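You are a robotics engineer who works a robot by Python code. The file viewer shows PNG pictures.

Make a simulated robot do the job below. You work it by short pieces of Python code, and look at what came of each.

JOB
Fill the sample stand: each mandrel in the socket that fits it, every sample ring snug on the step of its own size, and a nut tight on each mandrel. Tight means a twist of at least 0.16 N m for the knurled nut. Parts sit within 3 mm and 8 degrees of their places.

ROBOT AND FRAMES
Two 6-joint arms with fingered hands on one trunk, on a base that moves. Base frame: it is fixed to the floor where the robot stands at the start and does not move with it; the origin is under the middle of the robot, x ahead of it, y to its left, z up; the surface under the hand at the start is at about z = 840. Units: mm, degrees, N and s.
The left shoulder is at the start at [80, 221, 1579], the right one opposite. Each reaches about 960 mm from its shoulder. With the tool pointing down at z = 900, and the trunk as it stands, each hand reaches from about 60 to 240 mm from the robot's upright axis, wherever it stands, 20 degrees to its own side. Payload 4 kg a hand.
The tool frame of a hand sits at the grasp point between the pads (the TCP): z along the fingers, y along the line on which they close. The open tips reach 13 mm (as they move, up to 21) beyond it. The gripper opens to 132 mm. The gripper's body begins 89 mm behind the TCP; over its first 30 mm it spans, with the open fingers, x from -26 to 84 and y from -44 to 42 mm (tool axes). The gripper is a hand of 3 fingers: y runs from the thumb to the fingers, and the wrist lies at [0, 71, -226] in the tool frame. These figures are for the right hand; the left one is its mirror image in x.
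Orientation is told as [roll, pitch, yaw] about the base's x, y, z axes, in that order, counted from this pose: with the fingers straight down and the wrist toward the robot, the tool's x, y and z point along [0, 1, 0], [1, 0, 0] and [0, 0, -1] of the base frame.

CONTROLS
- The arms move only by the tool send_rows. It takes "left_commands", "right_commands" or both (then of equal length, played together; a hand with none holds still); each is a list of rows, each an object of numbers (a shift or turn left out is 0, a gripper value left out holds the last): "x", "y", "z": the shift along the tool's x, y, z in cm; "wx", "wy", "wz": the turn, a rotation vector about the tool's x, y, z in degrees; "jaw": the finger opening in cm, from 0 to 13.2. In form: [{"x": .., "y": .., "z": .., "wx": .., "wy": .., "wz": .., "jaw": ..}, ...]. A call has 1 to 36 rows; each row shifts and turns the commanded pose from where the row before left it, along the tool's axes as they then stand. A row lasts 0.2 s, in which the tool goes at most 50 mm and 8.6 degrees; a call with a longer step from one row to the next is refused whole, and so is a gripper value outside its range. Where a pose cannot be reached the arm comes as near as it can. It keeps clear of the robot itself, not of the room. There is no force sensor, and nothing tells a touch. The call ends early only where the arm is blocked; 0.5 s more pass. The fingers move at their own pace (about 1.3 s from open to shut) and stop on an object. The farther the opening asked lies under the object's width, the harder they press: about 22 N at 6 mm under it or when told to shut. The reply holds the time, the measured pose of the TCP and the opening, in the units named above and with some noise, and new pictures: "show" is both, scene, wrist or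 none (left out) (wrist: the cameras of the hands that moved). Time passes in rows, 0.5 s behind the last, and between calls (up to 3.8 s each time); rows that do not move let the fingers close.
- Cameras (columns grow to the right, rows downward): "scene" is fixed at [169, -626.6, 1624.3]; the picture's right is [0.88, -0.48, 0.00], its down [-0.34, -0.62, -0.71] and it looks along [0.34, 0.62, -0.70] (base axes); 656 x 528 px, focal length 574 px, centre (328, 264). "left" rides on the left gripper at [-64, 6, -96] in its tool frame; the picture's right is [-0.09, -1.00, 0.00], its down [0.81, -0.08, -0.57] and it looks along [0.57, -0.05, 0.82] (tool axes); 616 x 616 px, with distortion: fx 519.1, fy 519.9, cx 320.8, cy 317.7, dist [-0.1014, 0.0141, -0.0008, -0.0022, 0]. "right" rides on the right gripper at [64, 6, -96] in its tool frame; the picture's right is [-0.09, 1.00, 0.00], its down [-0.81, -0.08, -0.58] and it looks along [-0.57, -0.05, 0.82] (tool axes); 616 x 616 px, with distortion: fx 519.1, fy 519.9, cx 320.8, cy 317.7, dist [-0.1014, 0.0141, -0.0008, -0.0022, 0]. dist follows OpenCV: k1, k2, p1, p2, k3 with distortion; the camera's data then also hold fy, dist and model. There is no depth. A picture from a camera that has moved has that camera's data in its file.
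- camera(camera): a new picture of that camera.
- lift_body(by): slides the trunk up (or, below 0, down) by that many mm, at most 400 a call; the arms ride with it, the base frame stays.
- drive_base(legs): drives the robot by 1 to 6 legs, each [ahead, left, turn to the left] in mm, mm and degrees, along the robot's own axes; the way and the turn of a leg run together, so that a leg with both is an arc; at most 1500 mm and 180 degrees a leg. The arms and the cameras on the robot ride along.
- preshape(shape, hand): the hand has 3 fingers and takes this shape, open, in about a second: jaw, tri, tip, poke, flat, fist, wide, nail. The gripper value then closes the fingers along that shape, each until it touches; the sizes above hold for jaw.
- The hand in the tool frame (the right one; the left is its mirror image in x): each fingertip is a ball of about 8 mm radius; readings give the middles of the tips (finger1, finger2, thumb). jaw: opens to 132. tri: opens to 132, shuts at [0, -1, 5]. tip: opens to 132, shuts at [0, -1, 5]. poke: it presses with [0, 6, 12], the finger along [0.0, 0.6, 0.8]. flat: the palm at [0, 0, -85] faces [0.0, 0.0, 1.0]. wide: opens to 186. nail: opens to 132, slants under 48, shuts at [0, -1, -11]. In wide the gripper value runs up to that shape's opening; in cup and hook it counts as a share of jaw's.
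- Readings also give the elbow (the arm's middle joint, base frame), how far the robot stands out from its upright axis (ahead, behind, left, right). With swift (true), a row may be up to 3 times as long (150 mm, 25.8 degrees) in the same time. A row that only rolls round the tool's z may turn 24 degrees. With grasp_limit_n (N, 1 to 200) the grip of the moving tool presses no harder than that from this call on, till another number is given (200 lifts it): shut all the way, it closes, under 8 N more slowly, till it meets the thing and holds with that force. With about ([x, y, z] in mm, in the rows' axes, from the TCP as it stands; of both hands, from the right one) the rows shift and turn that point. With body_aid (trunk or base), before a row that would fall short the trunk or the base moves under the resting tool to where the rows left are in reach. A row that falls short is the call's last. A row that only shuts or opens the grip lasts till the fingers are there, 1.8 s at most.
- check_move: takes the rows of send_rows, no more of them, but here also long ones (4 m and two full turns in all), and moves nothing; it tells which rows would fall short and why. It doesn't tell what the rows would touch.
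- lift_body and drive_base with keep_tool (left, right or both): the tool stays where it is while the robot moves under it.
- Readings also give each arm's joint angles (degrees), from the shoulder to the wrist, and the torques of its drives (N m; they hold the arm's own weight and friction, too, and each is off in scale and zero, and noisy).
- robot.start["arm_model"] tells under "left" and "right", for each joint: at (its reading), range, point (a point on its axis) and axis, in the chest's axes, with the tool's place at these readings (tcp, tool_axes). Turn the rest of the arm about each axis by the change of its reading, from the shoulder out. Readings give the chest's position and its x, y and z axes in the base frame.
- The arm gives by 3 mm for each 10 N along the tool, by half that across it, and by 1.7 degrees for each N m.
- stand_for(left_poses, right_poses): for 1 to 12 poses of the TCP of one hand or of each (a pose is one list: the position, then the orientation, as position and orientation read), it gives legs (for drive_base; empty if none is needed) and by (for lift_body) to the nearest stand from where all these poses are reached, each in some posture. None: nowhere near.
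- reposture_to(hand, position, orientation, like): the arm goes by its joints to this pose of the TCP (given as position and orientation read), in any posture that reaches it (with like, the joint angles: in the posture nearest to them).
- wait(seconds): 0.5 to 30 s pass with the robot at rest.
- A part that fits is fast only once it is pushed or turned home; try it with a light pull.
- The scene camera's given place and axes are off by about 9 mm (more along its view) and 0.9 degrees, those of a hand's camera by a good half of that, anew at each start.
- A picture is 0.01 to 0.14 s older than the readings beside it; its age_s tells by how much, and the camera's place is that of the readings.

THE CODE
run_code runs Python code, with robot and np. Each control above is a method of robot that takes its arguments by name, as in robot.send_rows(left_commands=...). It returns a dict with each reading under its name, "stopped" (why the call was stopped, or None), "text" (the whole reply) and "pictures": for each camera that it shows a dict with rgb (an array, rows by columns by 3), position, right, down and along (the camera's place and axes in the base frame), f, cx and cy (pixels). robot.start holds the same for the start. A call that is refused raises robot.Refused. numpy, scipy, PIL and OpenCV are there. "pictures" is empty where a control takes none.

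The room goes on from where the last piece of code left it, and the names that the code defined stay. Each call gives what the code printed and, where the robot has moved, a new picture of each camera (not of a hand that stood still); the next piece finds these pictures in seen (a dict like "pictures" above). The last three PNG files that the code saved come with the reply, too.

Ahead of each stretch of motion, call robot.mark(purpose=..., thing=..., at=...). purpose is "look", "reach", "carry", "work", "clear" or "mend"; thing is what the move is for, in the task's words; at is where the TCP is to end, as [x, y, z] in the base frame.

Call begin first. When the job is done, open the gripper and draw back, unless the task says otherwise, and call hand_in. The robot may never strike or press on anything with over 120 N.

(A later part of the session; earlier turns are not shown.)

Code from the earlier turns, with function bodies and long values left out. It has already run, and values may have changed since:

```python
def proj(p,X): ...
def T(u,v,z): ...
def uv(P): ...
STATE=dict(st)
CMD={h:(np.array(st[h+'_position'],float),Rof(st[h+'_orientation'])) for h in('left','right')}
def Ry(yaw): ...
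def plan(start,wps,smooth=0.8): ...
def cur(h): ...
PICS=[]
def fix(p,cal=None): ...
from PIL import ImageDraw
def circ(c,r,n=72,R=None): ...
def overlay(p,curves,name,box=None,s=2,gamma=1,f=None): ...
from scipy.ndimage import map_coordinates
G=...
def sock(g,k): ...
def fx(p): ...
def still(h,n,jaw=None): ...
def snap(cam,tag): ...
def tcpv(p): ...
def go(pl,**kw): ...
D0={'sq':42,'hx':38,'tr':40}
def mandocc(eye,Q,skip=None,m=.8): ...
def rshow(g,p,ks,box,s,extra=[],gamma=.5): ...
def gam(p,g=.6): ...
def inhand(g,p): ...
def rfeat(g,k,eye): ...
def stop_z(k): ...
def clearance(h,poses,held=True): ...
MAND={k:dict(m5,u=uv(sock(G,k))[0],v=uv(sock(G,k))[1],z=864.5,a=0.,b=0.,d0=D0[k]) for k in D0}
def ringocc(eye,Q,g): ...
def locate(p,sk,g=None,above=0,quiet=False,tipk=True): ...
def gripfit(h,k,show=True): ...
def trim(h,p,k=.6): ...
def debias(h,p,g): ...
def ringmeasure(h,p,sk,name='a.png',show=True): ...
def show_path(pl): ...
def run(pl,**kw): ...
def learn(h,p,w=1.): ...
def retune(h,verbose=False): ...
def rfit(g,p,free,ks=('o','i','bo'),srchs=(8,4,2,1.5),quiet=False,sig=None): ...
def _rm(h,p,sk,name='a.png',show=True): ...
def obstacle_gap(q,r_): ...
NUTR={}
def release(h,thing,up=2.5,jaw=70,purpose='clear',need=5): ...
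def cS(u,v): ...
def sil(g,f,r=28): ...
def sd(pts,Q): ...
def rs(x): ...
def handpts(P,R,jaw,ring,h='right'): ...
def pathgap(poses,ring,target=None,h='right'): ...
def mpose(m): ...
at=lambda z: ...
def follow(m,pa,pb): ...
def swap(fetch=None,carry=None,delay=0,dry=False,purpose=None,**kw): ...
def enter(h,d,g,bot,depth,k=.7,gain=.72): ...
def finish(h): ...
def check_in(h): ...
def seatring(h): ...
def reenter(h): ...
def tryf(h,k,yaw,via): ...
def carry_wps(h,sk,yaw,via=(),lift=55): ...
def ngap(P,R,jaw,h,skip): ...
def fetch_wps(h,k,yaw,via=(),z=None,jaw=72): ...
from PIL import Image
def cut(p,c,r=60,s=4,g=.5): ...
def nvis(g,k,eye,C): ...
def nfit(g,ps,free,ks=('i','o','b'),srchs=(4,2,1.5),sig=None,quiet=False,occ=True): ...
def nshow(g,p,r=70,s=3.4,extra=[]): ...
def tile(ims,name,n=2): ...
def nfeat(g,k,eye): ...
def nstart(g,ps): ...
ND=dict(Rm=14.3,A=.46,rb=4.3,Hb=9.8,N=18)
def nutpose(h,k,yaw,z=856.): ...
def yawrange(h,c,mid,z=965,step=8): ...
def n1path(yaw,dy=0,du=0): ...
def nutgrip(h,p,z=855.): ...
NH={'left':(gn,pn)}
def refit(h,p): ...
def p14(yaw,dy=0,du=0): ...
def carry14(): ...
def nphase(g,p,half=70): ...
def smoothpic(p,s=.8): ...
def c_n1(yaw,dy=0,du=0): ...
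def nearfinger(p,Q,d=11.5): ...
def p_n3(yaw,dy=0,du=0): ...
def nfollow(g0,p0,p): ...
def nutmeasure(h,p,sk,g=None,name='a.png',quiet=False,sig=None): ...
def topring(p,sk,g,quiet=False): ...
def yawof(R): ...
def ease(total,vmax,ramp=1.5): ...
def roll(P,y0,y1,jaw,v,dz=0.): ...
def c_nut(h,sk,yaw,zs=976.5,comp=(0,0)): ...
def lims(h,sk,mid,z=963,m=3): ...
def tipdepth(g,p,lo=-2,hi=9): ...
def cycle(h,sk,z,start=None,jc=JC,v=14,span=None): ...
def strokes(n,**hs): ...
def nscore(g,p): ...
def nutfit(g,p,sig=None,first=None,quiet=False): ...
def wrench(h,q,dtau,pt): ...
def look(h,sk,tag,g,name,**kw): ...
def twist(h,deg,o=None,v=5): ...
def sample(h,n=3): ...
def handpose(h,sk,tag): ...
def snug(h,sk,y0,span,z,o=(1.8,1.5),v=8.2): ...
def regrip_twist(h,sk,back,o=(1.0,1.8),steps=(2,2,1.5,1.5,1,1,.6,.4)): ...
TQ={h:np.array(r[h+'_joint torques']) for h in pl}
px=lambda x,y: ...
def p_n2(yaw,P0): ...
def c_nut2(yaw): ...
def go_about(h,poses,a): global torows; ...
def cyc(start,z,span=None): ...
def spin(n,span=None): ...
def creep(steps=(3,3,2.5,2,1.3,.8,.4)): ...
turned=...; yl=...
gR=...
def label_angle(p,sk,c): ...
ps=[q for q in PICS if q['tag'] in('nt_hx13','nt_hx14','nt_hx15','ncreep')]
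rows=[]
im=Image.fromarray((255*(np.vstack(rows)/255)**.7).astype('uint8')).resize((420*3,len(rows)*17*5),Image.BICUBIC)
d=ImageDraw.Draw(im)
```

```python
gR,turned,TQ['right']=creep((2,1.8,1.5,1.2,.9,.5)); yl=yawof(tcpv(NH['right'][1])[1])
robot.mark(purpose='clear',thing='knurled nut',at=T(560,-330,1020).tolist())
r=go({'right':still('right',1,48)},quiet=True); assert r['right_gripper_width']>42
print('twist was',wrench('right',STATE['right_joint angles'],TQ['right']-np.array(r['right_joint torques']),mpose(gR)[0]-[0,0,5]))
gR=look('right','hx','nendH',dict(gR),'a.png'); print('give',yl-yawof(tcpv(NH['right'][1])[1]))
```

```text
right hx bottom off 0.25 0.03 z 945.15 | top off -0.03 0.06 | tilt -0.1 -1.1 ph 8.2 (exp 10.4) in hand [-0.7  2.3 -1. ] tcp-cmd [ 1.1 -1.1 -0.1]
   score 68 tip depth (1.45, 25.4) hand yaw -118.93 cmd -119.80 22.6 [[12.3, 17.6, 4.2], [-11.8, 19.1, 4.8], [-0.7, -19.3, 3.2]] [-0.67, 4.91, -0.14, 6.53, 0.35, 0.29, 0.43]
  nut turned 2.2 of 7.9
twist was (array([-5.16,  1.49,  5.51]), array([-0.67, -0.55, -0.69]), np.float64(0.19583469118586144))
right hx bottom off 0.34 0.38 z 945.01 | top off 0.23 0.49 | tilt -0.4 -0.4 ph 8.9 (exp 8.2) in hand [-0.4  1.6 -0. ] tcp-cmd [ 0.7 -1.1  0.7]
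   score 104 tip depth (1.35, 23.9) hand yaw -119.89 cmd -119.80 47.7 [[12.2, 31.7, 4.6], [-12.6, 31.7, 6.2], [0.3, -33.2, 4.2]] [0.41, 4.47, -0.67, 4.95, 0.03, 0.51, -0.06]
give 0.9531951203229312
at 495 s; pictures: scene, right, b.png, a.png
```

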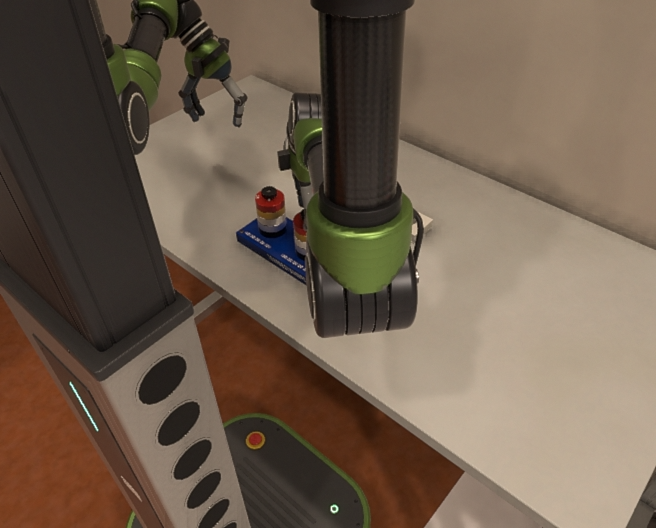

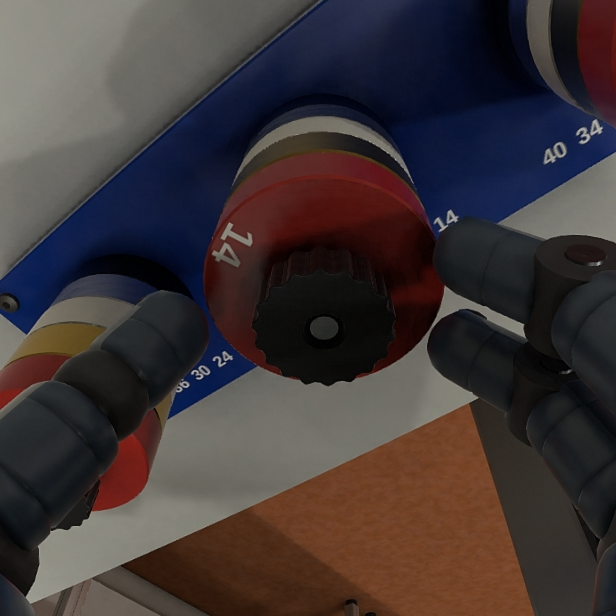

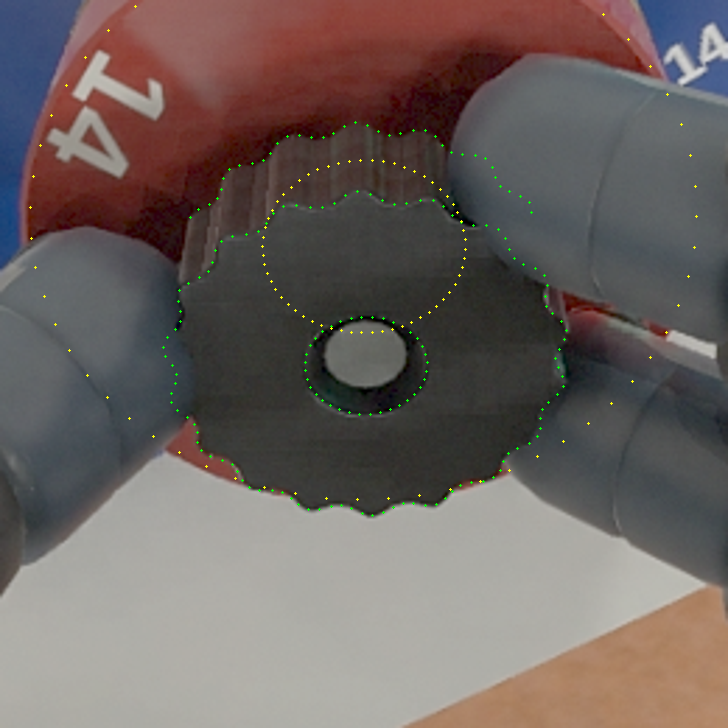

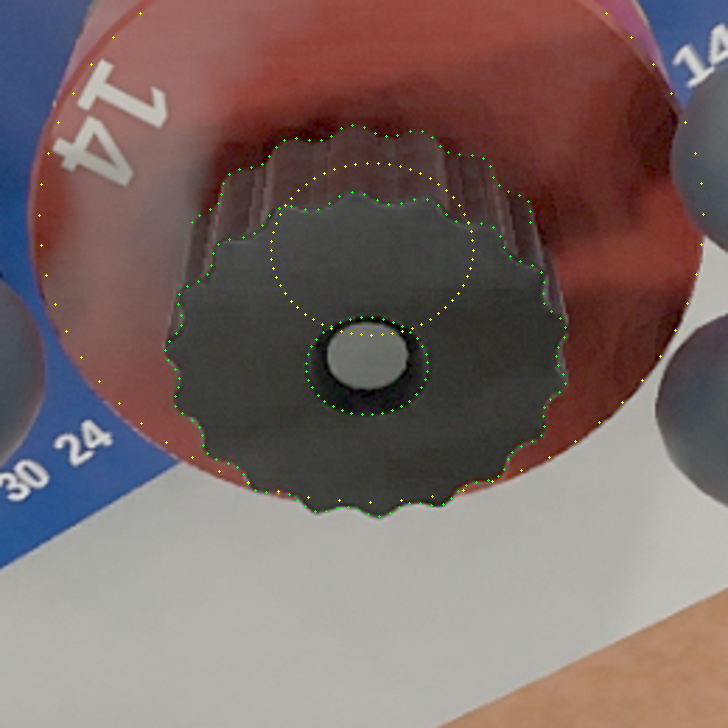

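```python
NUTR['hx']=15; P0=CMD['right'][0]
wr=[(P0+[0,0,26],Ry(-117),None,20),(T(545,-115,1005),Ry(-110),60,36),(T(640,-370,1020),Ry(-95),72,44)]
pl=plan(cur('right'),wr); print(pathgap([cur('right')]+pl,False,None,'right'))
robot.mark(purpose='clear',thing='sample stand',at=wr[-1][0].tolist())
r=go({'right':pl},quiet=True); print(r['left_gripper_width'],r['right_gripper_width'],uv(r['left_position']),uv(r['right_position']))
acc=[snap('scene','final') for i in range(4)]; sc=dict(acc[0]); sc['rgb']=np.mean([a['rgb'] for a in acc],0); fs=fix(sc)
overlay(sc,[],'a.png',(225,170,400,320),6,.9,fs)
overlay(sc,[circ(T(MAND[k]['u'],MAND[k]['v'],z),r_,40) for k in D0 for z,r_ in((959.4,14.3),(944.3,28))],'b.png',(225,170,400,320),6,.9,fs)
```

```text
[1, 3, 10, 22, 31, 34, 50, 72, 89, 115, 146, 168]
70.8 70.8 [ 560.8   214.35 1020.5 ] [ 640.01 -372.8  1021.6 ]
at 499 s; pictures: scene, right, a.png, b.png
```

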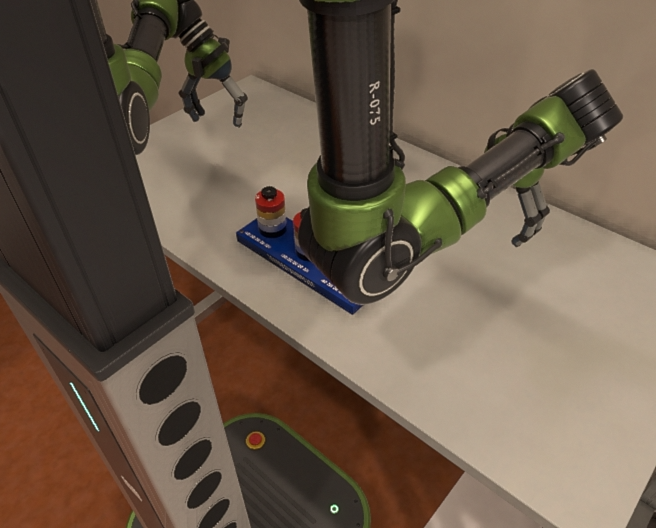

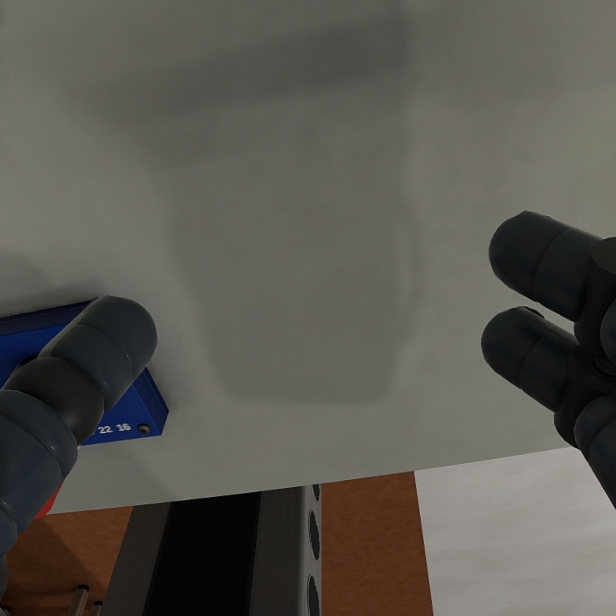

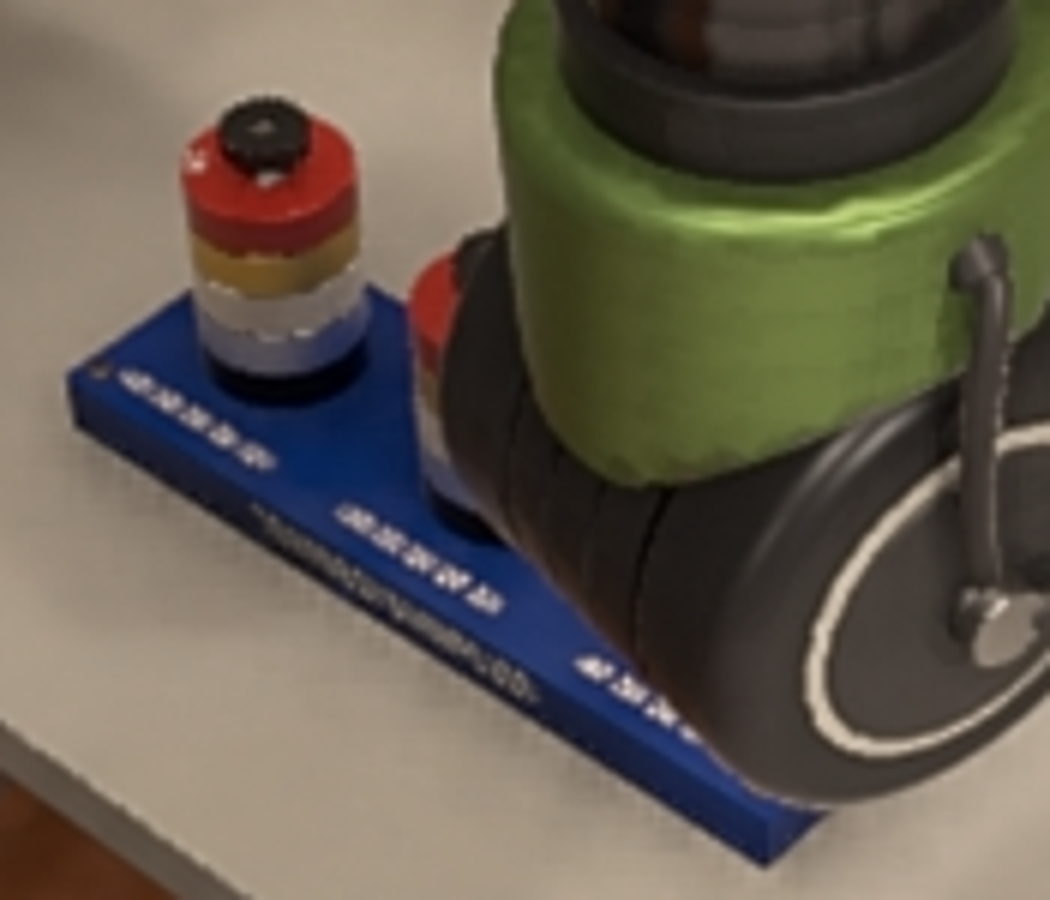

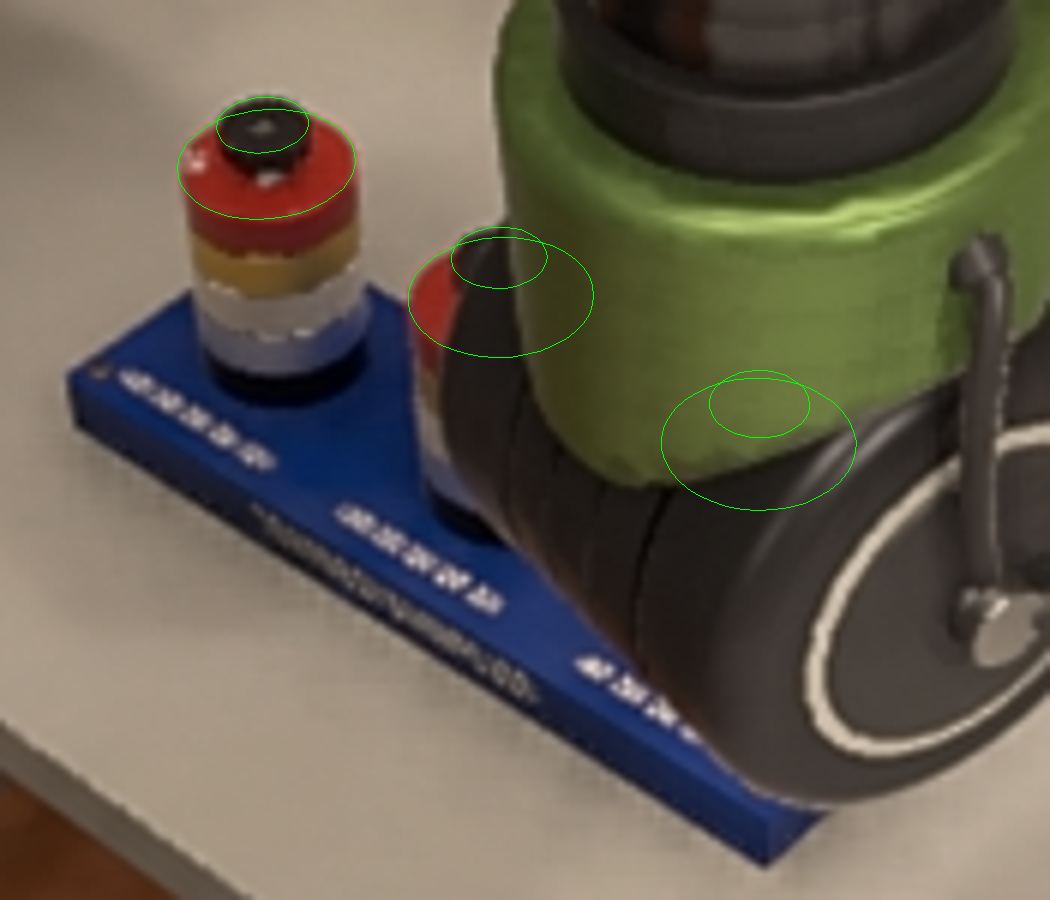

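```python
tags={q['tag']:q for q in PICS}
q=tags['nonR2']; g=nutfit(dict(ND,u=MAND['tr']['u'],v=MAND['tr']['v'],z=960.,a=0.,b=0.,ph=6.2),q)
print('triangle nut off',g['u']-MAND['tr']['u'],g['v']-MAND['tr']['v'],'top z',g['z'],'flute angle',g['ph']%20)
q2_=tags['nendH']; f=fx(q2_)
overlay(q2_,[circ(T(MAND[k]['u'],MAND[k]['v'],864.3+16*i),28,90)[j][None] for k in D0 for i in range(6) for j in range(0,90,2) if (circ(np.zeros(3),1,90)[j]@(f['position']-sock(G,k))*[1])[0]>10],'a.png',None,1.6,.6,f)
q=snap('right','finalR'); f=fx(q); overlay(q,[circ(T(MAND['tr']['u'],MAND['tr']['v'],944.3),28,60)],'b.png',(0,280,240,560),3,.6,f)
```

```text
{'u': 513.67, 'v': -177.95, 'z': 959.98, 'ph': 6.11, 'a': -0.0, 'b': 0.13, 'cost': 0.28} [('i', 36, 0.16), ('o', 69, 0.13), ('b', 18, 0.78)]
triangle nut off 0.2920525250716537 1.067696399248348 top z 959.9766880464083 flute angle 6.109716293437671
Traceback (most recent call last):
  File "code174", line 5, in <module>
    overlay(q2_,[circ(T(MAND[k]['u'],MAND[k]['v'],864.3+16*i),28,90)[j][None] for k in D0 for i in range(6) for j in range(0,90,2) if (circ(np.zeros(3),1,90)[j]@(f['position']-sock(G,k))*[1])[0]>10],'a.png',None,1.6,.6,f)
                                                                                                                                       ~~~~~~~~~~~~~~~~~~~~~~~~~~~~~~~~~~~~~~~~~~~~~~~~~~~^~~~
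TypeError: can't multiply sequence by non-int of type 'numpy.float64'
at 499 s; pictures: none, as the robot has not moved
```

```python
def joints(p,name):
    f=fx(p); C=circ(np.zeros(3),28,46); pts=[]
    for k in D0:
        e=(f['position']-sock(G,k))*[1,1,0]; e/=np.linalg.norm(e)
        for i in range(6): pts+=[(T(MAND[k]['u'],MAND[k]['v'],864.3+16*i)+c)[None] for c in C if c@e>12]
    return overlay(p,pts,name,None,1.6,.6,f)
joints(tags['nendH'],'a.png'); joints(tags['nendR'],'b.png')
q=snap('right','finalR'); overlay(q,[circ(T(MAND['tr']['u'],MAND['tr']['v'],944.3),28,60)],'c.png',(0,280,240,560),3,.6,fx(q))
```

```text
at 499 s; pictures: a.png, b.png, c.png
```

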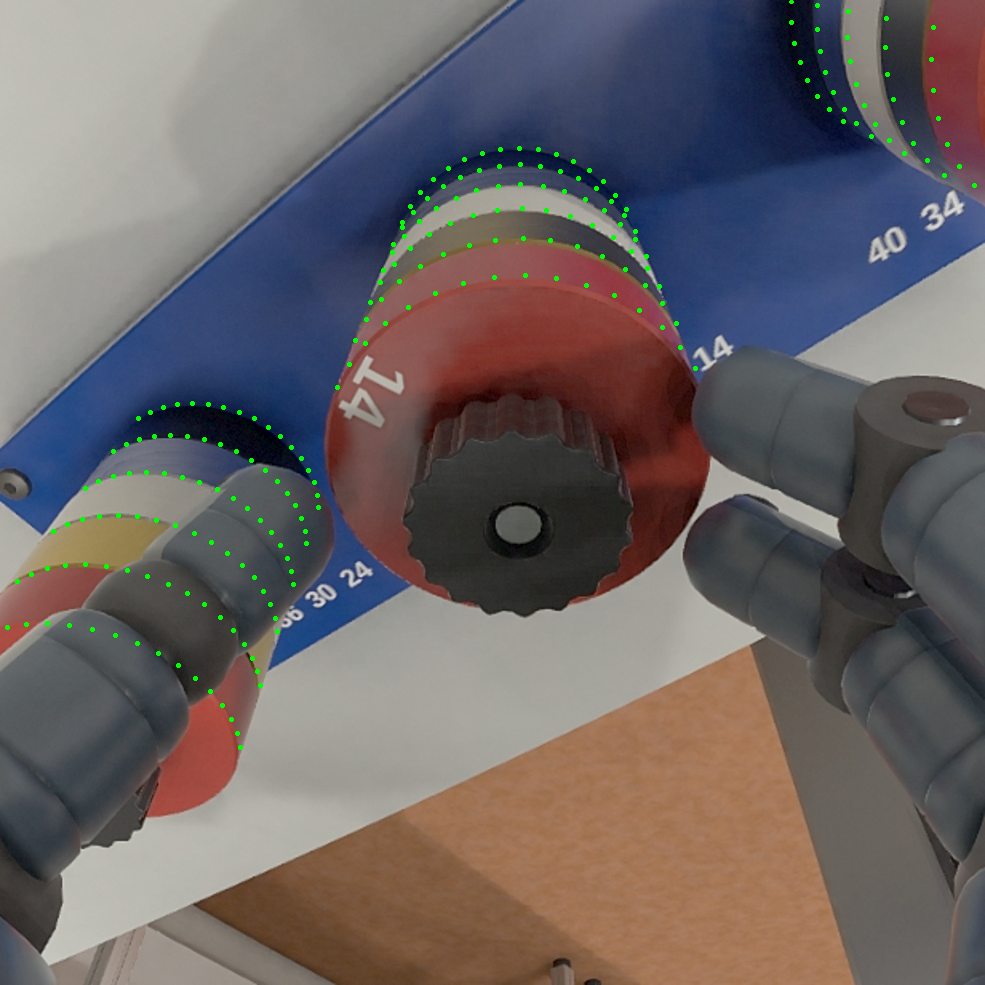

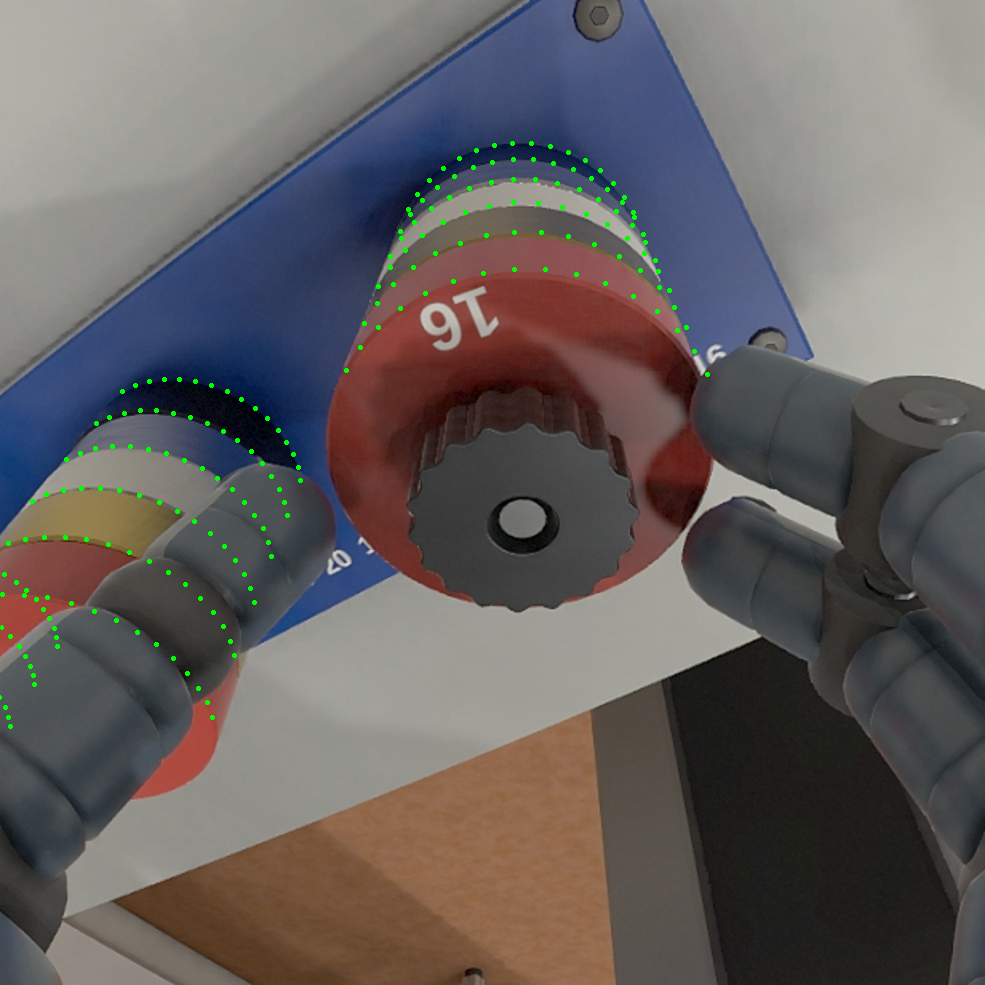

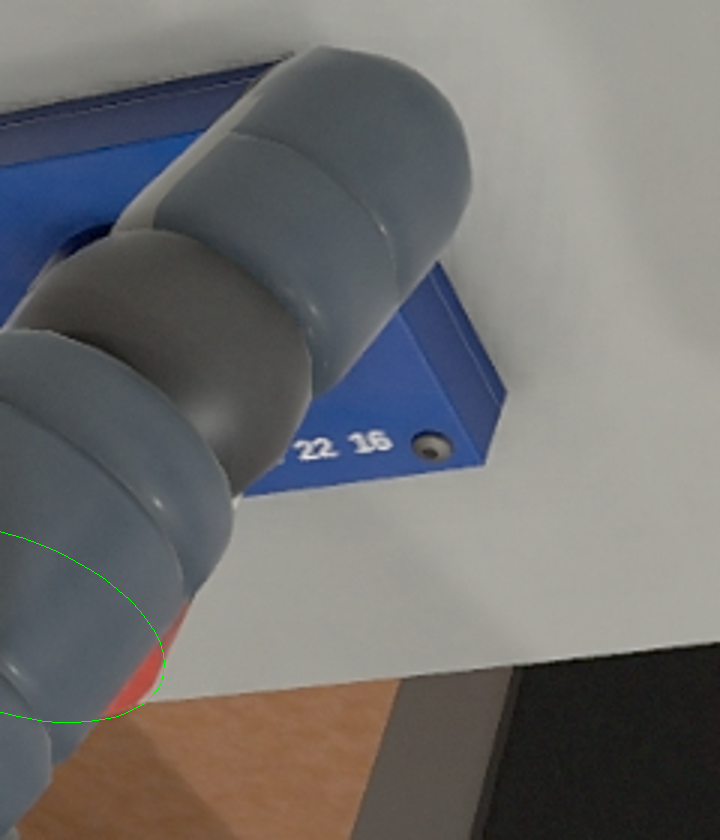

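Request:
hand_in()

```text
Handed in.
```

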